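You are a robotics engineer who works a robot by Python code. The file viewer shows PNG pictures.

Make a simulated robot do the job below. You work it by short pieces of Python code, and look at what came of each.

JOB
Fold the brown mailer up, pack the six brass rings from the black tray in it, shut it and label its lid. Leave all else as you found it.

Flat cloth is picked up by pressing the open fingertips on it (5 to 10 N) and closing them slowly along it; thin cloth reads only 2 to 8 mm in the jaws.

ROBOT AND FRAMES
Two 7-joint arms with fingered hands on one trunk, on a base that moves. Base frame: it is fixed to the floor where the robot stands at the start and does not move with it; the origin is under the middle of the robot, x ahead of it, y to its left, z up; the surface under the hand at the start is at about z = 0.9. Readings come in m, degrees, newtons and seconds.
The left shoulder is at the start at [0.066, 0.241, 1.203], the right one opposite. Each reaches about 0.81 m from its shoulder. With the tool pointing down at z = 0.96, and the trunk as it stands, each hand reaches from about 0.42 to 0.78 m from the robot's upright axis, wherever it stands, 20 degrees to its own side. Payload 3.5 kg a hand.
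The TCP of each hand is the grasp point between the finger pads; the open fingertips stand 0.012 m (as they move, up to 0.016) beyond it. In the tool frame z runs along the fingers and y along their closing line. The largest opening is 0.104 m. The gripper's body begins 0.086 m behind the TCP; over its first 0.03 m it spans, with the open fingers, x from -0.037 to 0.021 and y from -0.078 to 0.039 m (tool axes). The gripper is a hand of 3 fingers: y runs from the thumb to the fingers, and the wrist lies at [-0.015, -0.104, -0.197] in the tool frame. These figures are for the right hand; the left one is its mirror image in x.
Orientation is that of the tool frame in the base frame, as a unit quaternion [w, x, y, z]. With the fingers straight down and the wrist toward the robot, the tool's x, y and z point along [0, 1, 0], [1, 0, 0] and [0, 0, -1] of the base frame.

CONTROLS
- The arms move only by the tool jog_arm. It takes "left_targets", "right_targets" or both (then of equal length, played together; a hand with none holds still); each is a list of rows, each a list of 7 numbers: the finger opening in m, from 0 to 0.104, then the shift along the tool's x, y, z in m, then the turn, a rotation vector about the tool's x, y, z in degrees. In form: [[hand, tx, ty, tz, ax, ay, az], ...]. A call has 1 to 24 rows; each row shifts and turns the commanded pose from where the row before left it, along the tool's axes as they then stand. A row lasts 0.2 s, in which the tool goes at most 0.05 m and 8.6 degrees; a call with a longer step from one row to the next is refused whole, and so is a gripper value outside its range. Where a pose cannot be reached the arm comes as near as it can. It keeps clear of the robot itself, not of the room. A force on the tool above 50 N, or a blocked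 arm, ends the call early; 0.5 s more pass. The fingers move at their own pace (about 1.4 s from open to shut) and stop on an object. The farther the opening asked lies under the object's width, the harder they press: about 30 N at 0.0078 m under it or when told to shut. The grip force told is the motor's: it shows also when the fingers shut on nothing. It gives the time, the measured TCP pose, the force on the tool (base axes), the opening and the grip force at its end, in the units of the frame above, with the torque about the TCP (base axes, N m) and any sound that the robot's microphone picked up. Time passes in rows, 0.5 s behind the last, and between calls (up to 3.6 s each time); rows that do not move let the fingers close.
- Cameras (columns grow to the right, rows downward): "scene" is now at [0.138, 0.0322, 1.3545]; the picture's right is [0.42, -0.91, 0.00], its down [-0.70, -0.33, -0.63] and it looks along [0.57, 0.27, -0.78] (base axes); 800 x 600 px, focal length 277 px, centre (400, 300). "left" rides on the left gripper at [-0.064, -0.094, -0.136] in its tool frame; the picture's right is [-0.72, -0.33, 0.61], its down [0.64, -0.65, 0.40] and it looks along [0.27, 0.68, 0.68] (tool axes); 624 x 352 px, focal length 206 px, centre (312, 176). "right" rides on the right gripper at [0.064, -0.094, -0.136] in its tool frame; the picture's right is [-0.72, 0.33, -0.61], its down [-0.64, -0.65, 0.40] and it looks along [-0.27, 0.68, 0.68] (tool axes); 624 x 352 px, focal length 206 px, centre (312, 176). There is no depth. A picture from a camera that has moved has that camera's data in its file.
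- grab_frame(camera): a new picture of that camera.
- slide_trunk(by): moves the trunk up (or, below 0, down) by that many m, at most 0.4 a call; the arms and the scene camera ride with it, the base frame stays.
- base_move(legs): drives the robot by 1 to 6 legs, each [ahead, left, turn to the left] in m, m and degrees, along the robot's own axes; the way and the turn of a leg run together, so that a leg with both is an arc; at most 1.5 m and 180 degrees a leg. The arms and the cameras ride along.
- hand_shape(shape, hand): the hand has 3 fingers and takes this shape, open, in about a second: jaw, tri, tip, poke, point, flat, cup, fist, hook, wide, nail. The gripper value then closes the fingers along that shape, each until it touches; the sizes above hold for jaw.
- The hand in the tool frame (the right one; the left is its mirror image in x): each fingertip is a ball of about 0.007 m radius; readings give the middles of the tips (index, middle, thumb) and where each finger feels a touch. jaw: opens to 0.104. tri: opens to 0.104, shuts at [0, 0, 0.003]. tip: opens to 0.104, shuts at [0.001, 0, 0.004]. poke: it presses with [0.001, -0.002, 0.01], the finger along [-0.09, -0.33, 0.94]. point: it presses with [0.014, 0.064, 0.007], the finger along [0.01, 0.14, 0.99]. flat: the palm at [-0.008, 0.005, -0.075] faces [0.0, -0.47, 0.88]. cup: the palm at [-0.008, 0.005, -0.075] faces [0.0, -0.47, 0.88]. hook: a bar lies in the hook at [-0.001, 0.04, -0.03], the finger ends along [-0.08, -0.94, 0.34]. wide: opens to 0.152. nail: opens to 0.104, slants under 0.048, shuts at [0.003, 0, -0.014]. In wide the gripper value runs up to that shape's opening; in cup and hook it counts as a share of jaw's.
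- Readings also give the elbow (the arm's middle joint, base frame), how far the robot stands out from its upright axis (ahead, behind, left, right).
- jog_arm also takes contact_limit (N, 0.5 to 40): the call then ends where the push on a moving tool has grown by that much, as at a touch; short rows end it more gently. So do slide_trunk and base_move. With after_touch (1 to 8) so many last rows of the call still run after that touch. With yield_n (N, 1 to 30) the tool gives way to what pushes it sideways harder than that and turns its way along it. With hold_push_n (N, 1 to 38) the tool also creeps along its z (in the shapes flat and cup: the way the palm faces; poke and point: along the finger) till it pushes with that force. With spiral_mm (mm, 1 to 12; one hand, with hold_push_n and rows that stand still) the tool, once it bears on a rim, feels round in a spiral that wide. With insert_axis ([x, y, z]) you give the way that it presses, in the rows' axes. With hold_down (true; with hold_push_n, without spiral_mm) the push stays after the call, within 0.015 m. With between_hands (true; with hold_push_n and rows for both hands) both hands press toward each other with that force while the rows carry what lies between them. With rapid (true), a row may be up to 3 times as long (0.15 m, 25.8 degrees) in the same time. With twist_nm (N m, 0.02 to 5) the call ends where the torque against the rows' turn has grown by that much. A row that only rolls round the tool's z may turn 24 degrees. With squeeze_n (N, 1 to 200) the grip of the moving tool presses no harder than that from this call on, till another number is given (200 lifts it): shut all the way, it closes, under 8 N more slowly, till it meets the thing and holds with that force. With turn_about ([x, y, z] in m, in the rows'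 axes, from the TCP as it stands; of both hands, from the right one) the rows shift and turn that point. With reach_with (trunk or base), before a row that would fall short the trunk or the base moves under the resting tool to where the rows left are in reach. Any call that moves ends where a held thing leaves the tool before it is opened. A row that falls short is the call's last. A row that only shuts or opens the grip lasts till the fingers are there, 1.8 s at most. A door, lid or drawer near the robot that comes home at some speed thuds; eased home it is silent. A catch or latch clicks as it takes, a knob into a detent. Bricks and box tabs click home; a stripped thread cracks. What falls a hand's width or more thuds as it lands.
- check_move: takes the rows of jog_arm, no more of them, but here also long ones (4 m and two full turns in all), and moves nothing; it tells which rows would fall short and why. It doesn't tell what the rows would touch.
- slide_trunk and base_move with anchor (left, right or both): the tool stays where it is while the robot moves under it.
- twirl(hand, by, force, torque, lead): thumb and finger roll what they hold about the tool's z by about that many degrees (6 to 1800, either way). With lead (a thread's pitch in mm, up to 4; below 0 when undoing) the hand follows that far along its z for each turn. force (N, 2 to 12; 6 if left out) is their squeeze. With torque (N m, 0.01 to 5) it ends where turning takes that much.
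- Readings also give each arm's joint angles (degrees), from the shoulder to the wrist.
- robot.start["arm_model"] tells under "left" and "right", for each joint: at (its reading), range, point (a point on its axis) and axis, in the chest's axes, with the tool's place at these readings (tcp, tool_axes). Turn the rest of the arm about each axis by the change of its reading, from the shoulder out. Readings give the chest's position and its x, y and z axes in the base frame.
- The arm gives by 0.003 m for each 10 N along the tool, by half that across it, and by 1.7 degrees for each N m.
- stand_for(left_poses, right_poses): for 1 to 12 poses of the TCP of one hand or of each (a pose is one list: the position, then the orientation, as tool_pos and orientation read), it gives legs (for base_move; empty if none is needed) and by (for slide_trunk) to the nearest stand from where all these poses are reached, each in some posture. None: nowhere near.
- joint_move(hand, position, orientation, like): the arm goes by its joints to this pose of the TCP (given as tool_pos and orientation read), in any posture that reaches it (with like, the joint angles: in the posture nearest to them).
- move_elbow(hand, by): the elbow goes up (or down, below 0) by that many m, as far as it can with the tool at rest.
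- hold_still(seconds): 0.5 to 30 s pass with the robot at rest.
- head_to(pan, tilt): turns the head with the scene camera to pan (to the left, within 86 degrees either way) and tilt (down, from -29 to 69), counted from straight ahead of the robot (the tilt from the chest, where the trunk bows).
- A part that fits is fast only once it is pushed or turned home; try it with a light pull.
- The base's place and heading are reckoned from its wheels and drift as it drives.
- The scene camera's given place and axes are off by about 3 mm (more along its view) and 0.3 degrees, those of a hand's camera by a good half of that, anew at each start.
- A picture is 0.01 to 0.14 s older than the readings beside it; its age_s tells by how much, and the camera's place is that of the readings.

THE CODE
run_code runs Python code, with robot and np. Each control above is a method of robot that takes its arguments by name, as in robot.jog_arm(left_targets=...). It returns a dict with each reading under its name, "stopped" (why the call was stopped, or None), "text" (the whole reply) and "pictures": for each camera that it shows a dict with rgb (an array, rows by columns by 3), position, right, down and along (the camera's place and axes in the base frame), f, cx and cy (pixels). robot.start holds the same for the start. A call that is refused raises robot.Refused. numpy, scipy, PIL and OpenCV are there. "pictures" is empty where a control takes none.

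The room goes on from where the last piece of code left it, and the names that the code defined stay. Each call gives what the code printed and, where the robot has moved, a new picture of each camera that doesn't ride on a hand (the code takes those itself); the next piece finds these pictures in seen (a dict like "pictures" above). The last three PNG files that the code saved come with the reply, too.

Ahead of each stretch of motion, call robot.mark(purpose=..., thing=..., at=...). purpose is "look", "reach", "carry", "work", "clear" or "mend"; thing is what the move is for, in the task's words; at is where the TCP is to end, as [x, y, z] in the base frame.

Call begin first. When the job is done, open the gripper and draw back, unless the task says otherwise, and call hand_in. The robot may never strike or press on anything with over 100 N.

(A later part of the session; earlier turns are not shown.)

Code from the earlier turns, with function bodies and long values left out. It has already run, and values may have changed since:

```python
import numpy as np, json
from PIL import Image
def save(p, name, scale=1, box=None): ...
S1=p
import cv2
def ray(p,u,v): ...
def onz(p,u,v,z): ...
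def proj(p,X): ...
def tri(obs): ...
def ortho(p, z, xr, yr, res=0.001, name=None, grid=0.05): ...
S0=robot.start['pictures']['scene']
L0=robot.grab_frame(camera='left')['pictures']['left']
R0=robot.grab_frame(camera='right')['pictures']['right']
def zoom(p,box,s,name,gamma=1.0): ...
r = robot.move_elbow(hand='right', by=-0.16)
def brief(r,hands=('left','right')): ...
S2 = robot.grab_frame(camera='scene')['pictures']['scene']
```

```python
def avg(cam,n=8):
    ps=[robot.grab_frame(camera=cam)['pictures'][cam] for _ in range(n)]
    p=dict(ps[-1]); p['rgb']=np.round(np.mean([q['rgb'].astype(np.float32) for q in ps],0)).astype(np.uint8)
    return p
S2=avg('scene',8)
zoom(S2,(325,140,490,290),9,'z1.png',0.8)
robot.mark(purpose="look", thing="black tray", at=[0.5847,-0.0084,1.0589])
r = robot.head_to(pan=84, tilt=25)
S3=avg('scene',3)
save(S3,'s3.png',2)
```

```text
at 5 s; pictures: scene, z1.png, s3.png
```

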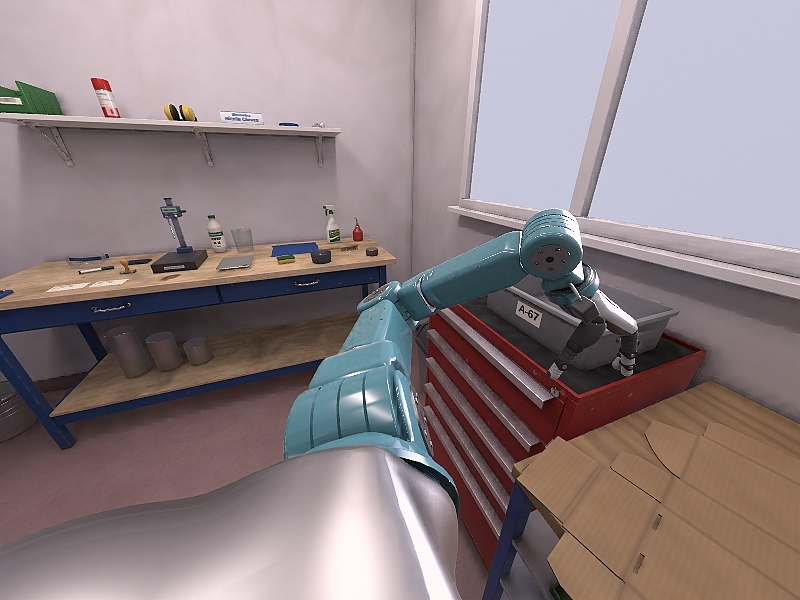

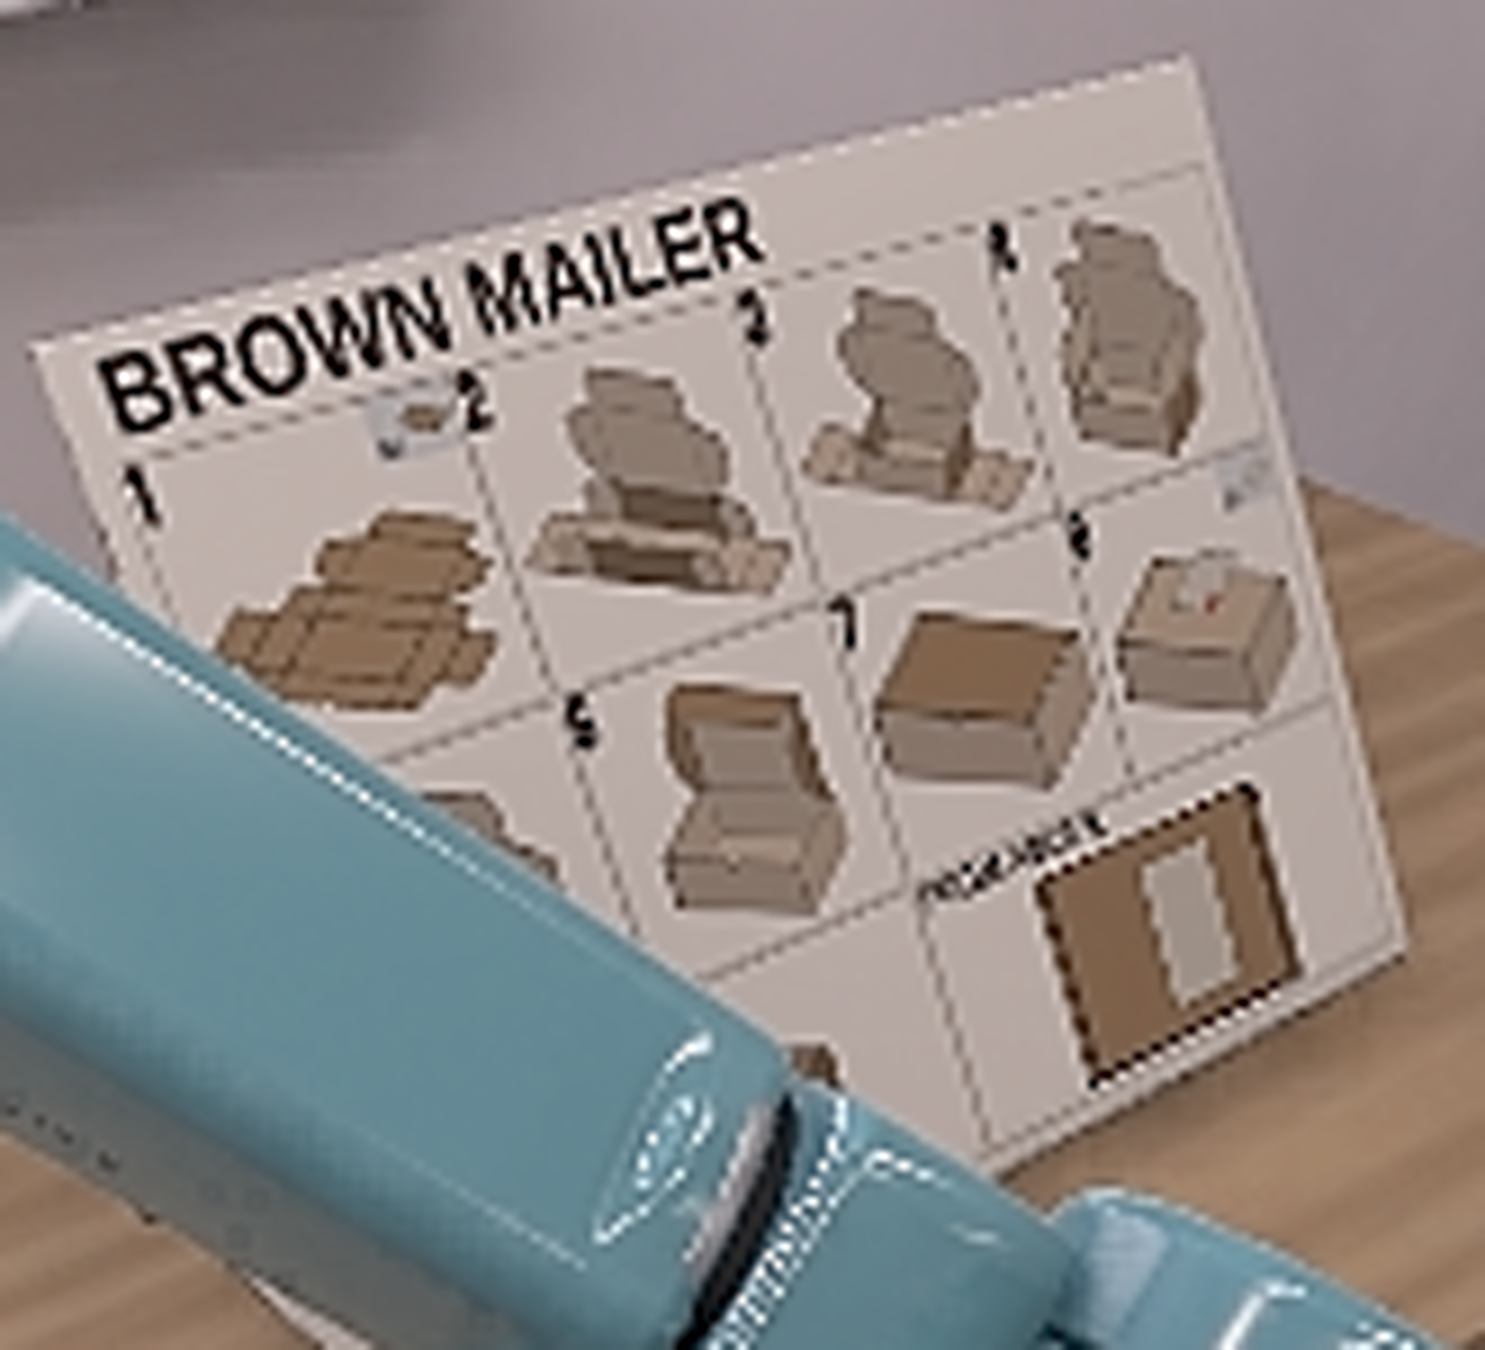

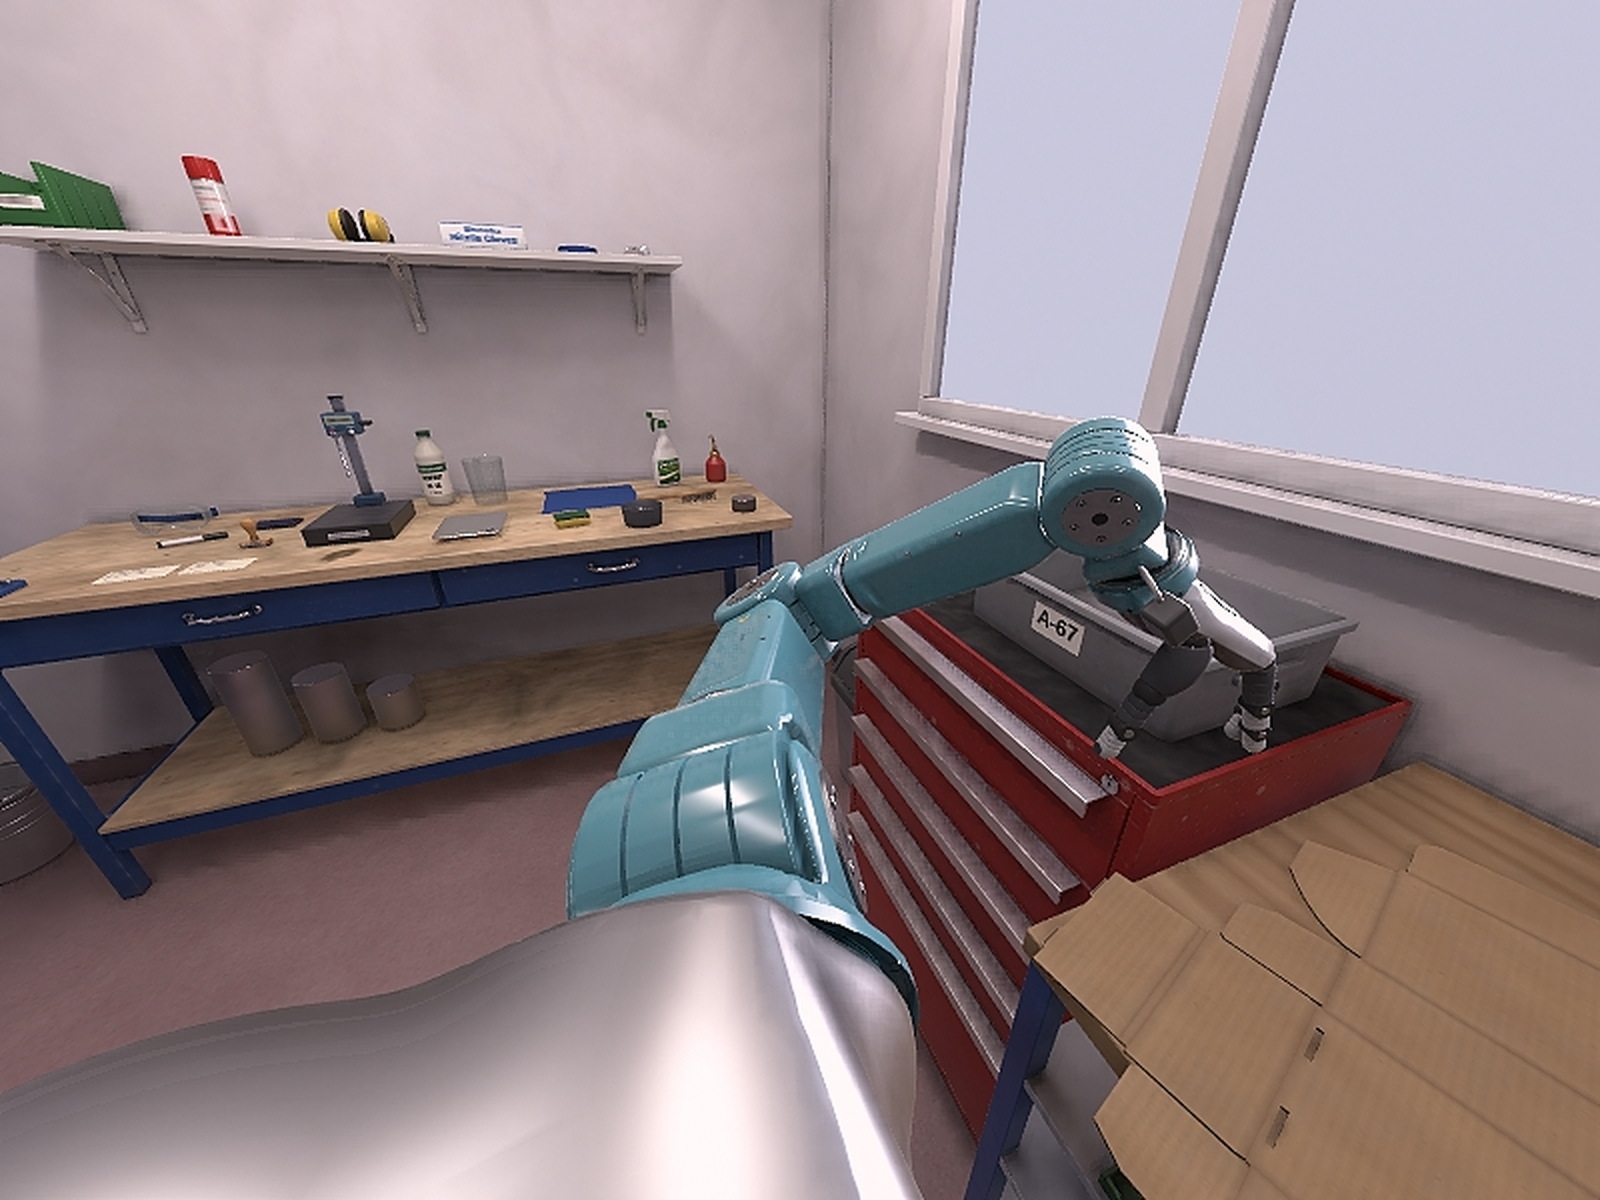

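```python
a=ortho(S2,0.9,(0.2,1.4),(-1.2,0.6),0.002,grid=0.1)
b=ortho(S1,0.9,(0.2,1.4),(-1.2,0.6),0.002,grid=0.1)
c=ortho(S0,0.9,(0.2,1.4),(-1.2,0.6),0.002,grid=0.1)
d=ortho(R0,0.9,(0.2,1.4),(-1.2,0.6),0.002,grid=0.1)
Image.fromarray(np.vstack([np.hstack([a,b]),np.hstack([c,d])])).save('o0.png')
zoom(S3,(0,180,420,330),4,'z0.png',0.9)
```

```text
at 5 s; pictures: o0.png, z0.png
```

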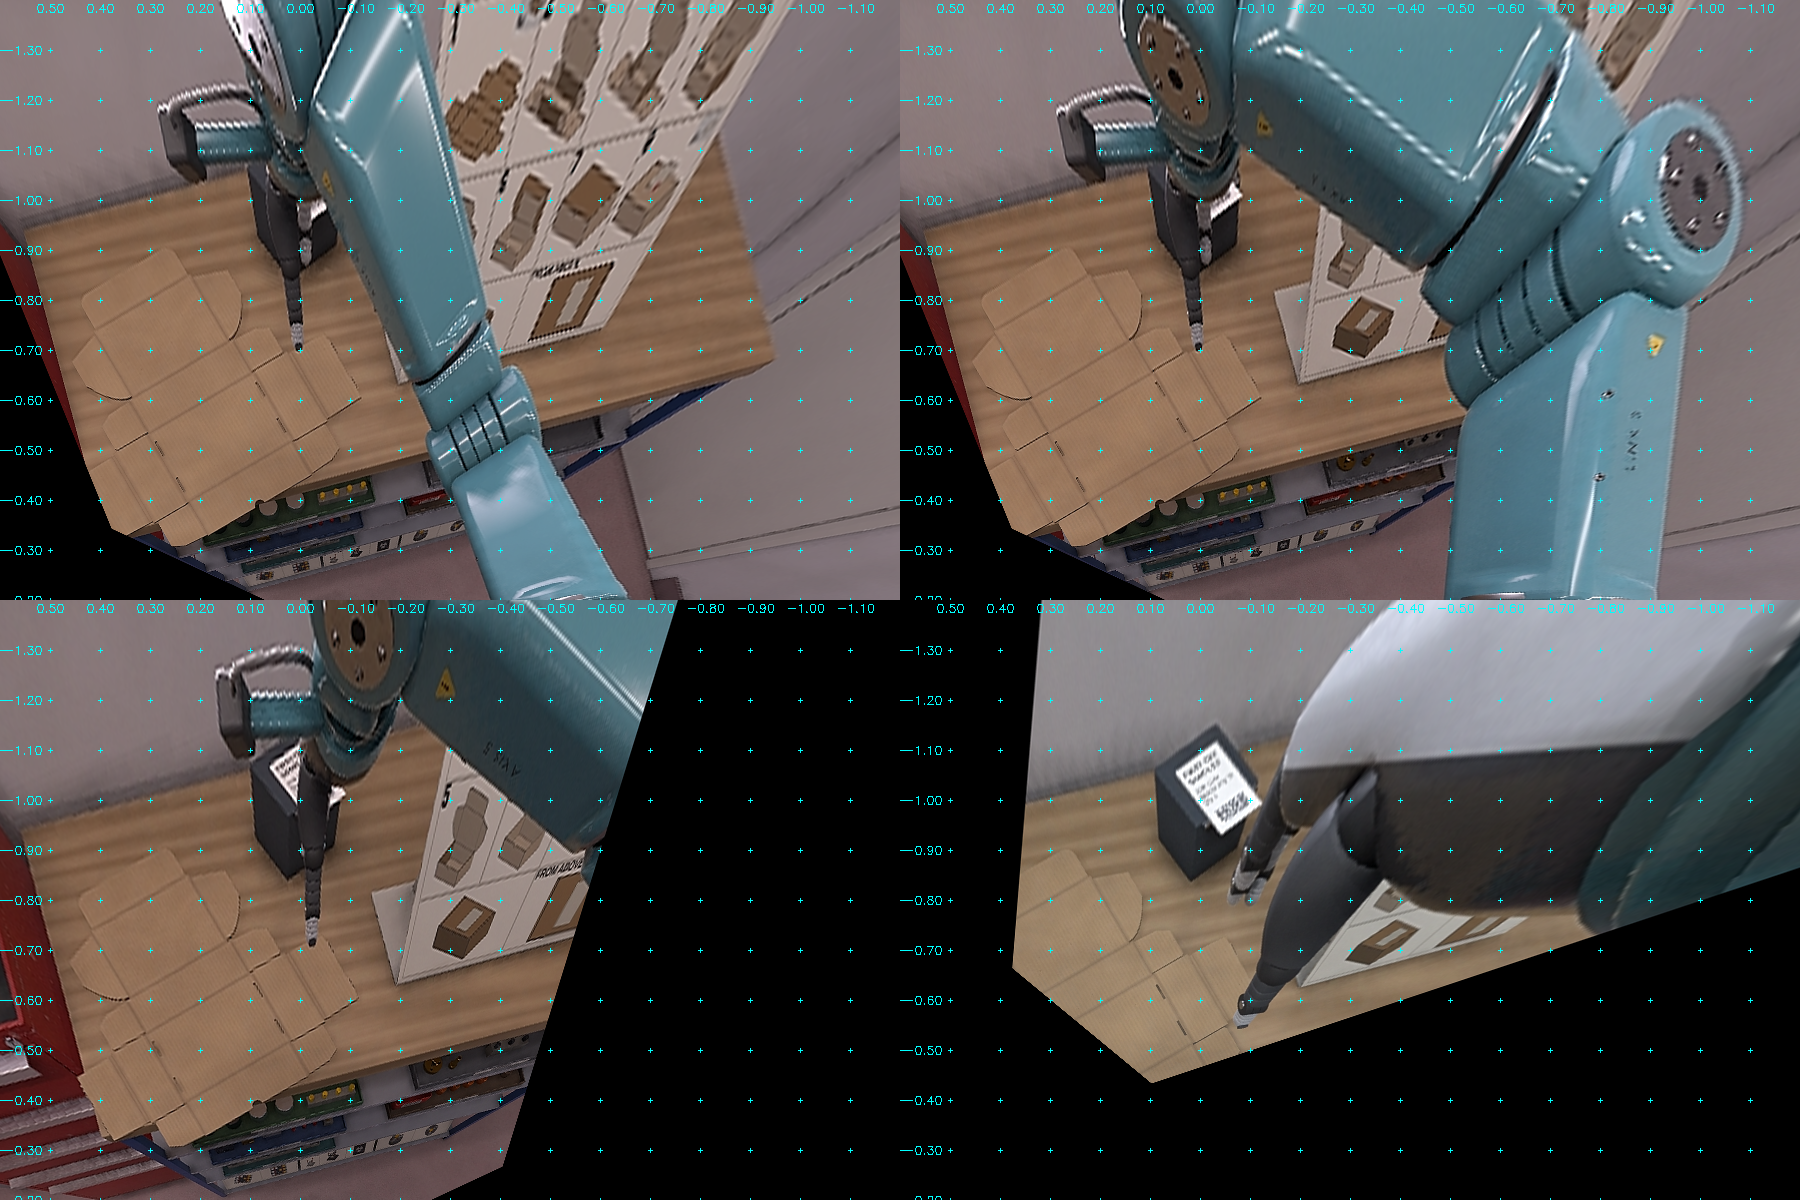

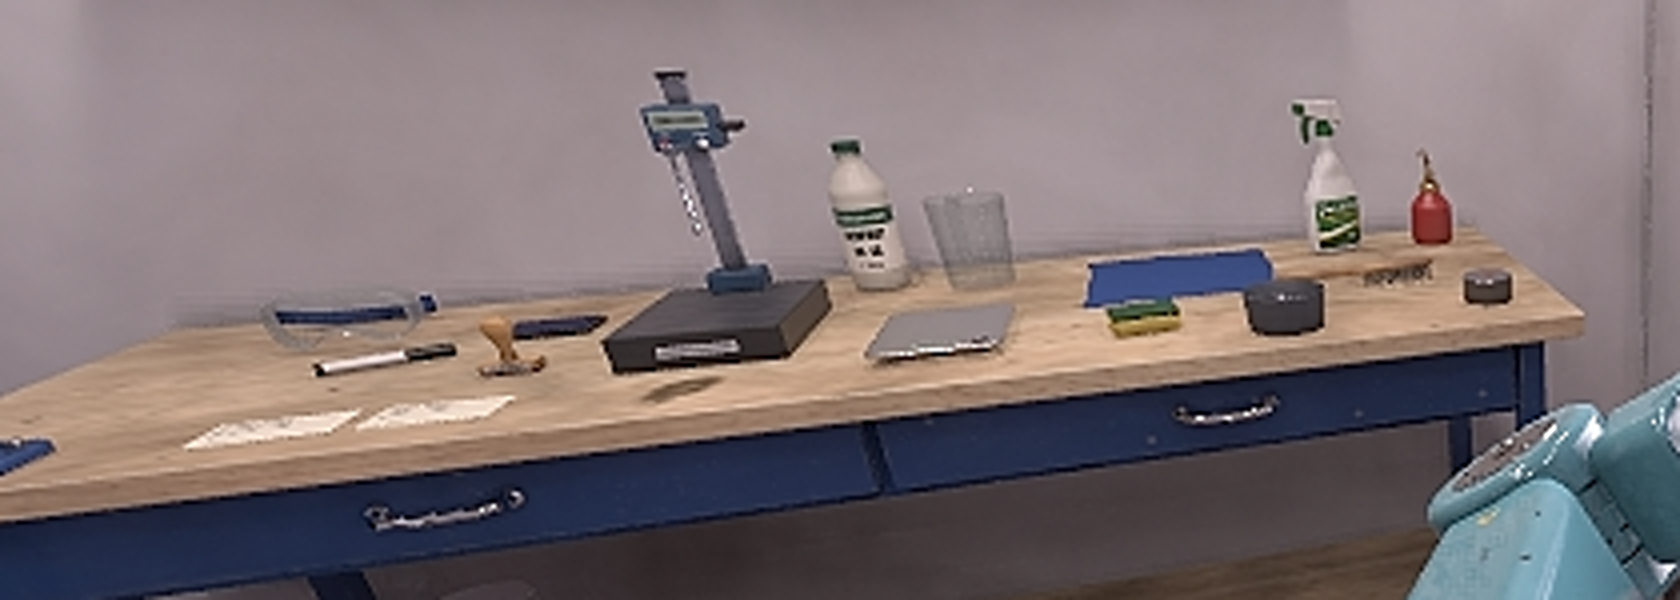

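```python
zoom(S0,(590,200,660,290),12,'z0.png',0.8)
zoom(S1,(325,225,385,290),14,'z1.png',0.8)
zoom(R0,(420,130,520,190),12,'z2.png',0.8)
```

```text
at 5 s; pictures: z0.png, z1.png, z2.png
```

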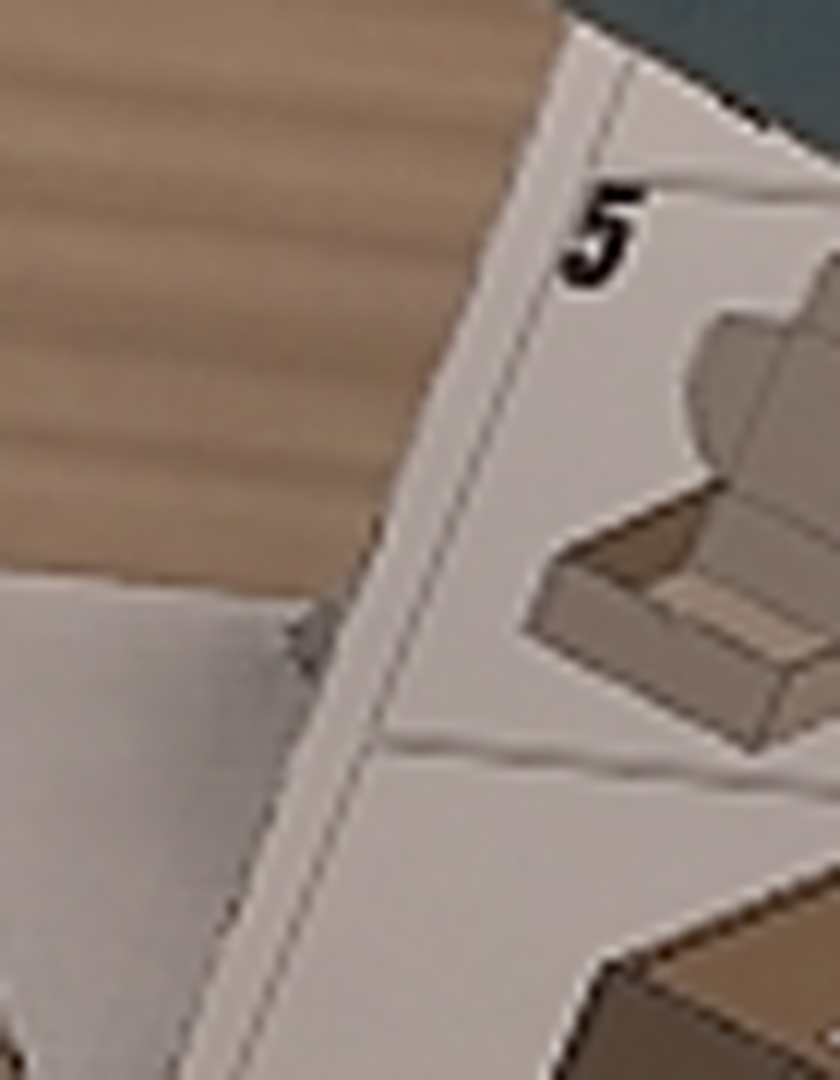

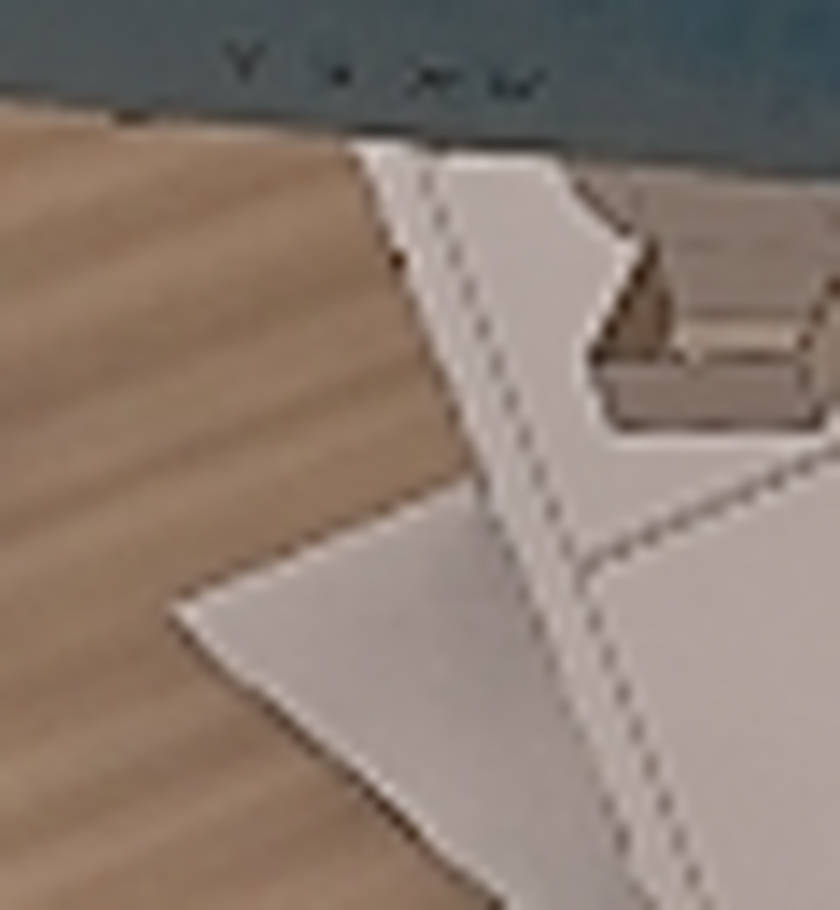

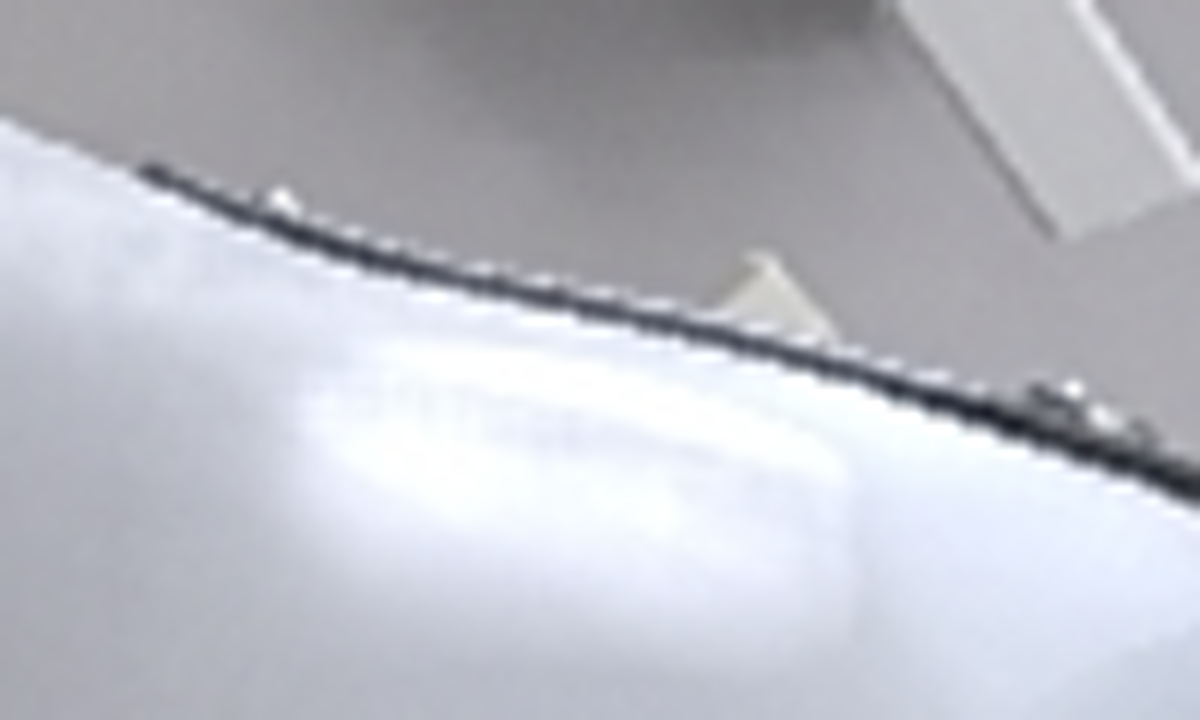

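```python
robot.mark(purpose="look", thing="black tray", at=[0.5847,-0.0084,1.0589])
r = robot.head_to(pan=-85, tilt=22)
S4=avg('scene',3)
save(S4,'s3.png',2)
```

```text
at 8 s; pictures: scene, s3.png
```

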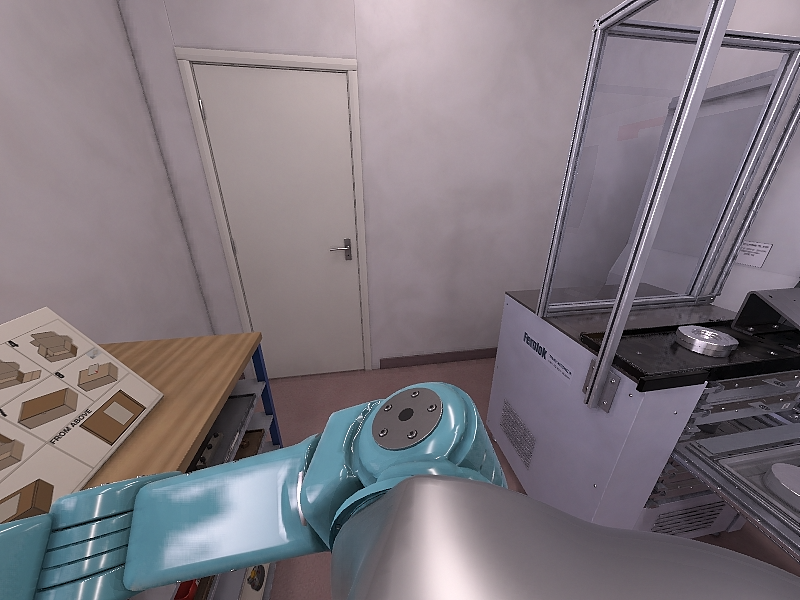

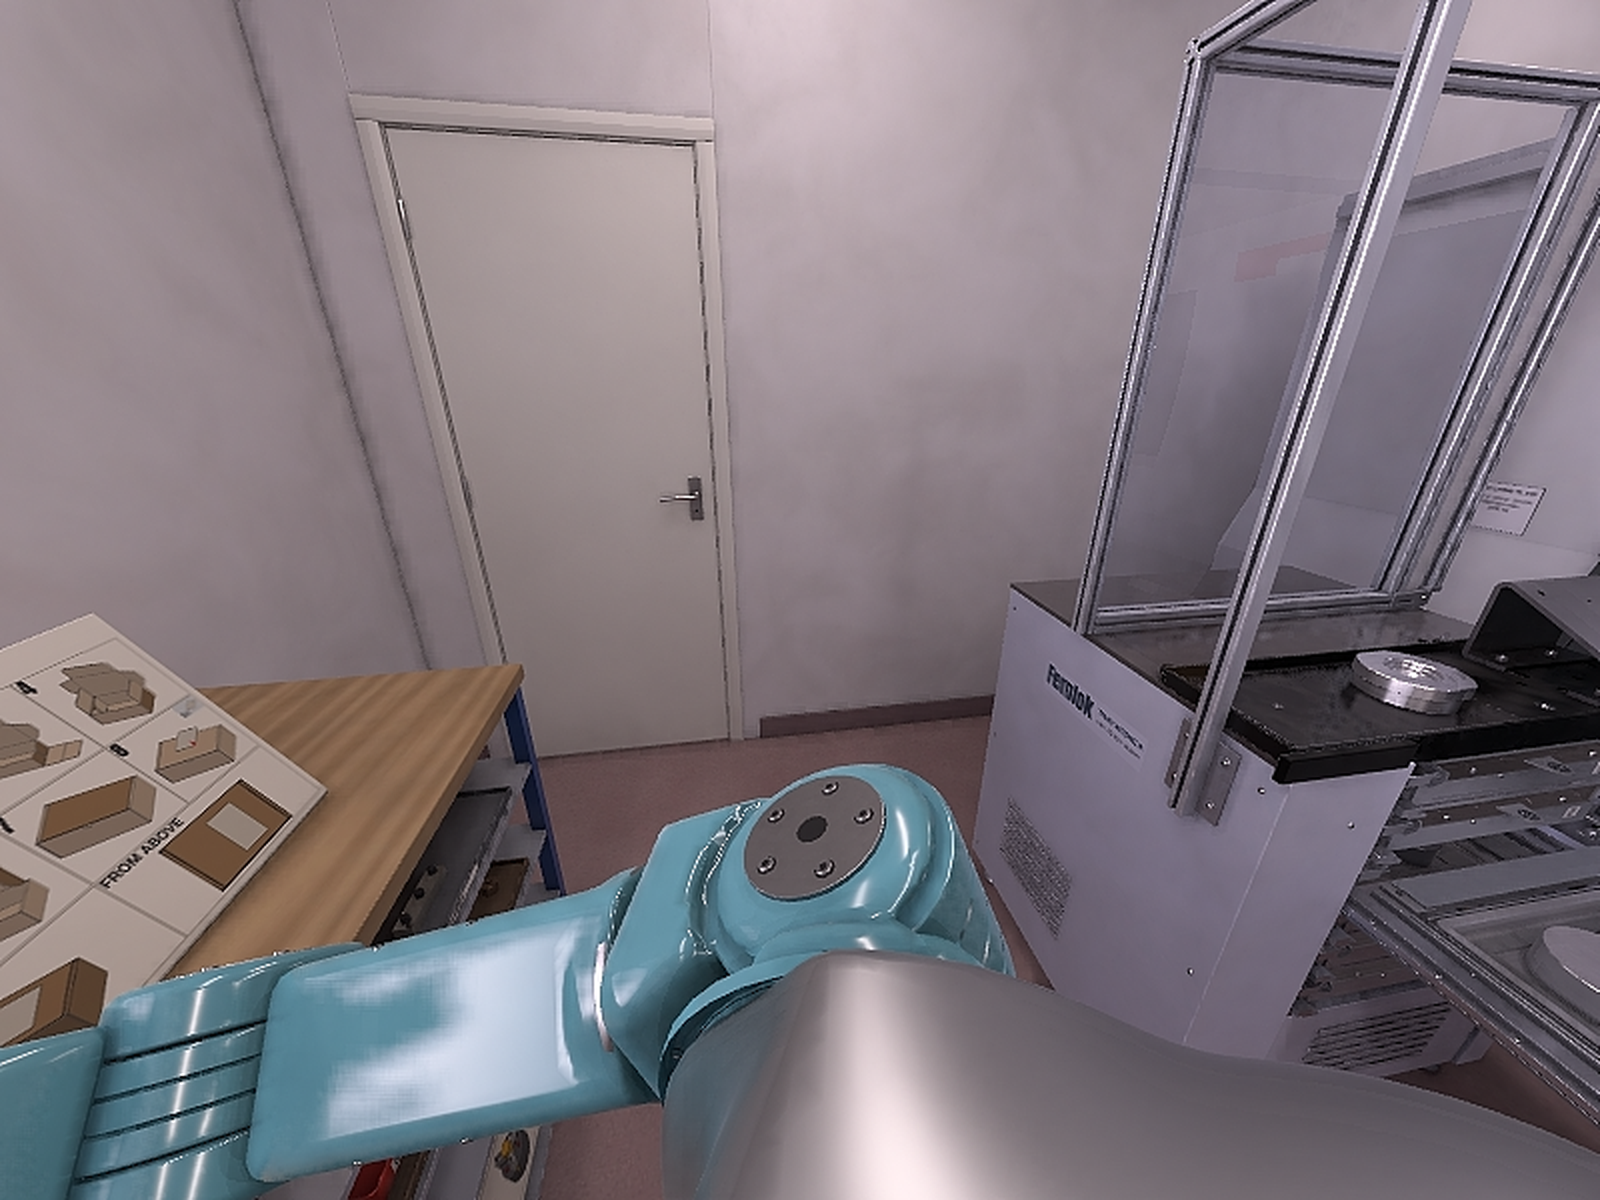

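```python
# card corners by triangulation is weak (same head), so use the bottom edge on the table plus known plane fit
zoom(S4,(0,295,180,525),6,'z0.png',0.9)
BL=onz(S1,376.7,302.3,0.9); BR=onz(S2,481.3,246.0,0.9)
print(BL,BR,np.linalg.norm(BR-BL))
# top corners in S2
ex=(BR-BL)/np.linalg.norm(BR-BL); n=np.cross([0,0,1],ex)
o,d=ray(S2,328.5,178.2); t=((BL-o)@ex)/(d@ex); TL=o+t*d
o,d=ray(S2,457.0,146.2); t=((BR-o)@ex)/(d@ex); TR=o+t*d
print(TL,TR,np.linalg.norm(TL-BL),np.linalg.norm(TR-BR))
def rectplane(p,O,ex,ey,w,h,res):
    a=np.arange(0,w,res); b=np.arange(h,0,-res)
    B,A=np.meshgrid(b,a,indexing='ij')
    D=O+A[...,None]*ex+B[...,None]*ey-p['position']
    zz=D@p['along']; zz[zz<1e-3]=1e-3
    u=p['cx']+p['f']*(D@p['right'])/zz; v=p['cy']+p['f']*(D@p['down'])/zz
    return cv2.remap(np.ascontiguousarray(p['rgb']),(u-0.5).astype(np.float32),(v-0.5).astype(np.float32),cv2.INTER_CUBIC)
ey=((TL-BL)+(TR-BR))/2; hh=np.linalg.norm(ey); ey/=hh
CARD=dict(BL=BL,BR=BR,TL=TL,TR=TR)
ims=[rectplane(p,BL-0.01*ex-0.01*ey,ex,ey,np.linalg.norm(BR-BL)+0.02,hh+0.02,0.0004) for p in (S2,S4)]
Image.fromarray(ims[0]).save('z1.png');Image.fromarray(ims[1]).save('z2.png')
```

```text
[ 0.63403619 -0.19803644  0.9       ] [ 0.74382541 -0.60343865  0.9       ] 0.42000549969156575
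[ 0.78123793 -0.15817192  1.1614823 ] [ 0.88940952 -0.56401221  1.16308737] 0.302705348792773 0.3032558987494084
at 8 s; pictures: z0.png, z1.png, z2.png
```

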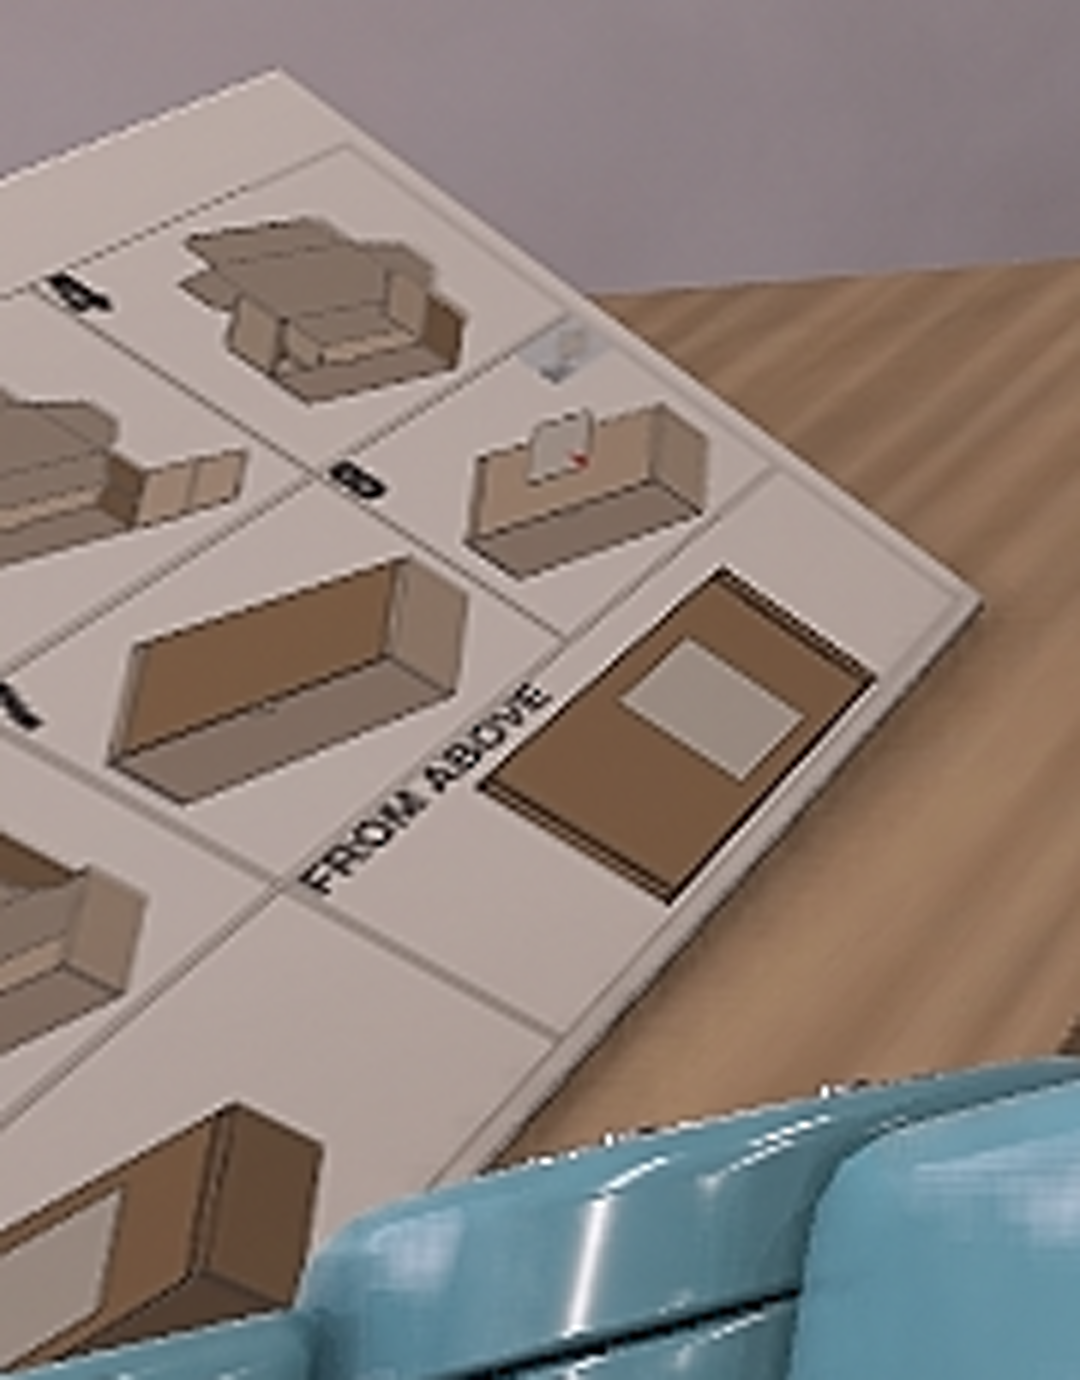

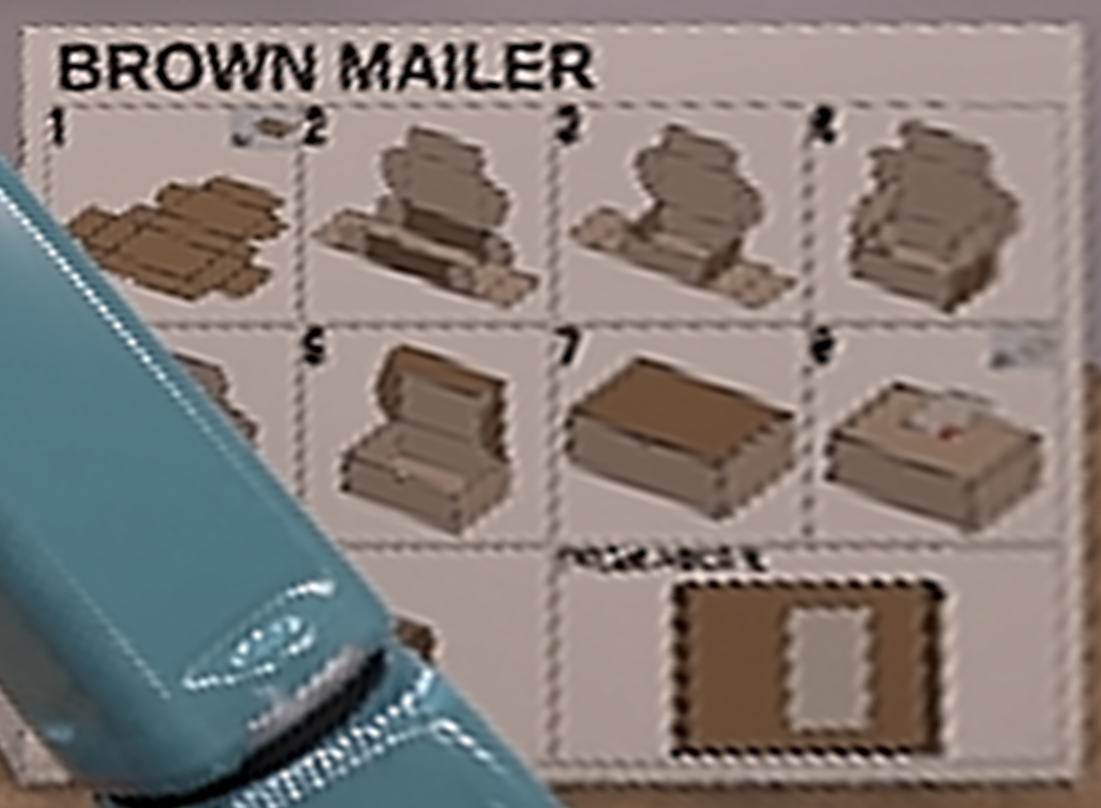

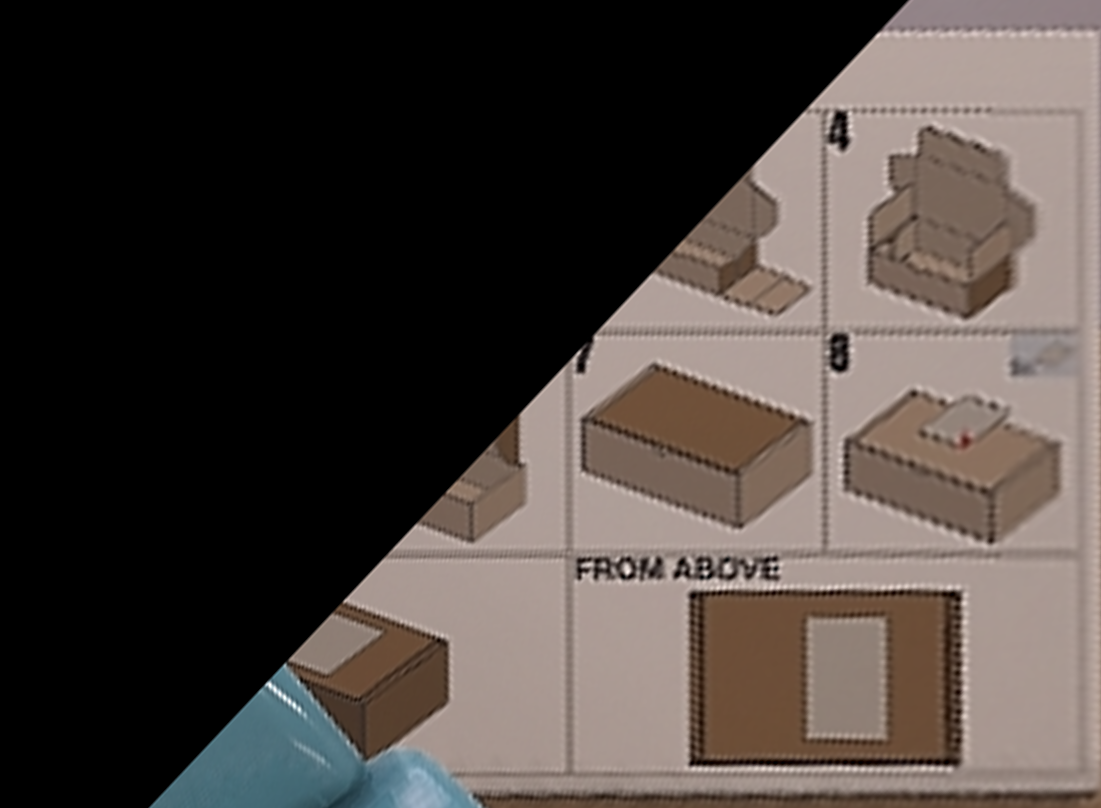

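```python
def Rz(a):
    c,s=np.cos(np.radians(a)),np.sin(np.radians(a)); return np.array([[c,-s,0],[s,c,0],[0,0,1.]])
def orthoM(p,M,z,xr,yr,res=0.0005,name=None,grid=0.02,gain=1.0):
    O,yaw=M
    xs=np.arange(xr[1],xr[0],-res); ys=np.arange(yr[1],yr[0],-res)
    X,Y=np.meshgrid(xs,ys,indexing='ij')
    D=np.stack([X,Y,np.zeros_like(X)],-1)@Rz(yaw).T+np.array([O[0],O[1],z])-p['position']
    zz=D@p['along']; zz[zz<1e-3]=1e-3
    u=p['cx']+p['f']*(D@p['right'])/zz; v=p['cy']+p['f']*(D@p['down'])/zz
    im=cv2.remap(np.ascontiguousarray(p['rgb']),(u-0.5).astype(np.float32),(v-0.5).astype(np.float32),cv2.INTER_CUBIC)
    if gain!=1:
        m=np.median(im.reshape(-1,3),0); im=np.clip((im-m)*gain+m,0,255).astype(np.uint8)
    if grid:
        gx=np.arange(np.ceil(xr[0]/grid)*grid,xr[1],grid); gy=np.arange(np.ceil(yr[0]/grid)*grid,yr[1],grid)
        for x in gx:
            r=int(round((xr[1]-x)/res)); cv2.putText(im,f'{x*1000:.0f}',(2,r+4),cv2.FONT_HERSHEY_SIMPLEX,0.4,(0,255,255),1)
            for y in gy:
                c=int(round((yr[1]-y)/res)); cv2.circle(im,(c,r),1,(0,255,255),-1)
        for y in gy:
            c=int(round((yr[1]-y)/res)); cv2.putText(im,f'{y*1000:.0f}',(c-14,12),cv2.FONT_HERSHEY_SIMPLEX,0.4,(0,255,255),1)
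    if name: Image.fromarray(im).save(name)
    return im
L0=avg('left',8); R0=avg('right',8)
M=(np.array([0.523,0.161]),30.0)
orthoM(L0,M,0.903,(-0.18,0.40),(-0.32,0.32),0.0005,'o0.png',gain=1.6)
orthoM(R0,M,0.903,(-0.18,0.40),(-0.32,0.32),0.0005,'o1.png',gain=1.6)
orthoM(S1,M,0.903,(-0.18,0.40),(-0.32,0.32),0.0005,'o2.png',gain=1.6);
```

```text
at 8 s; pictures: o0.png, o1.png, o2.png
```

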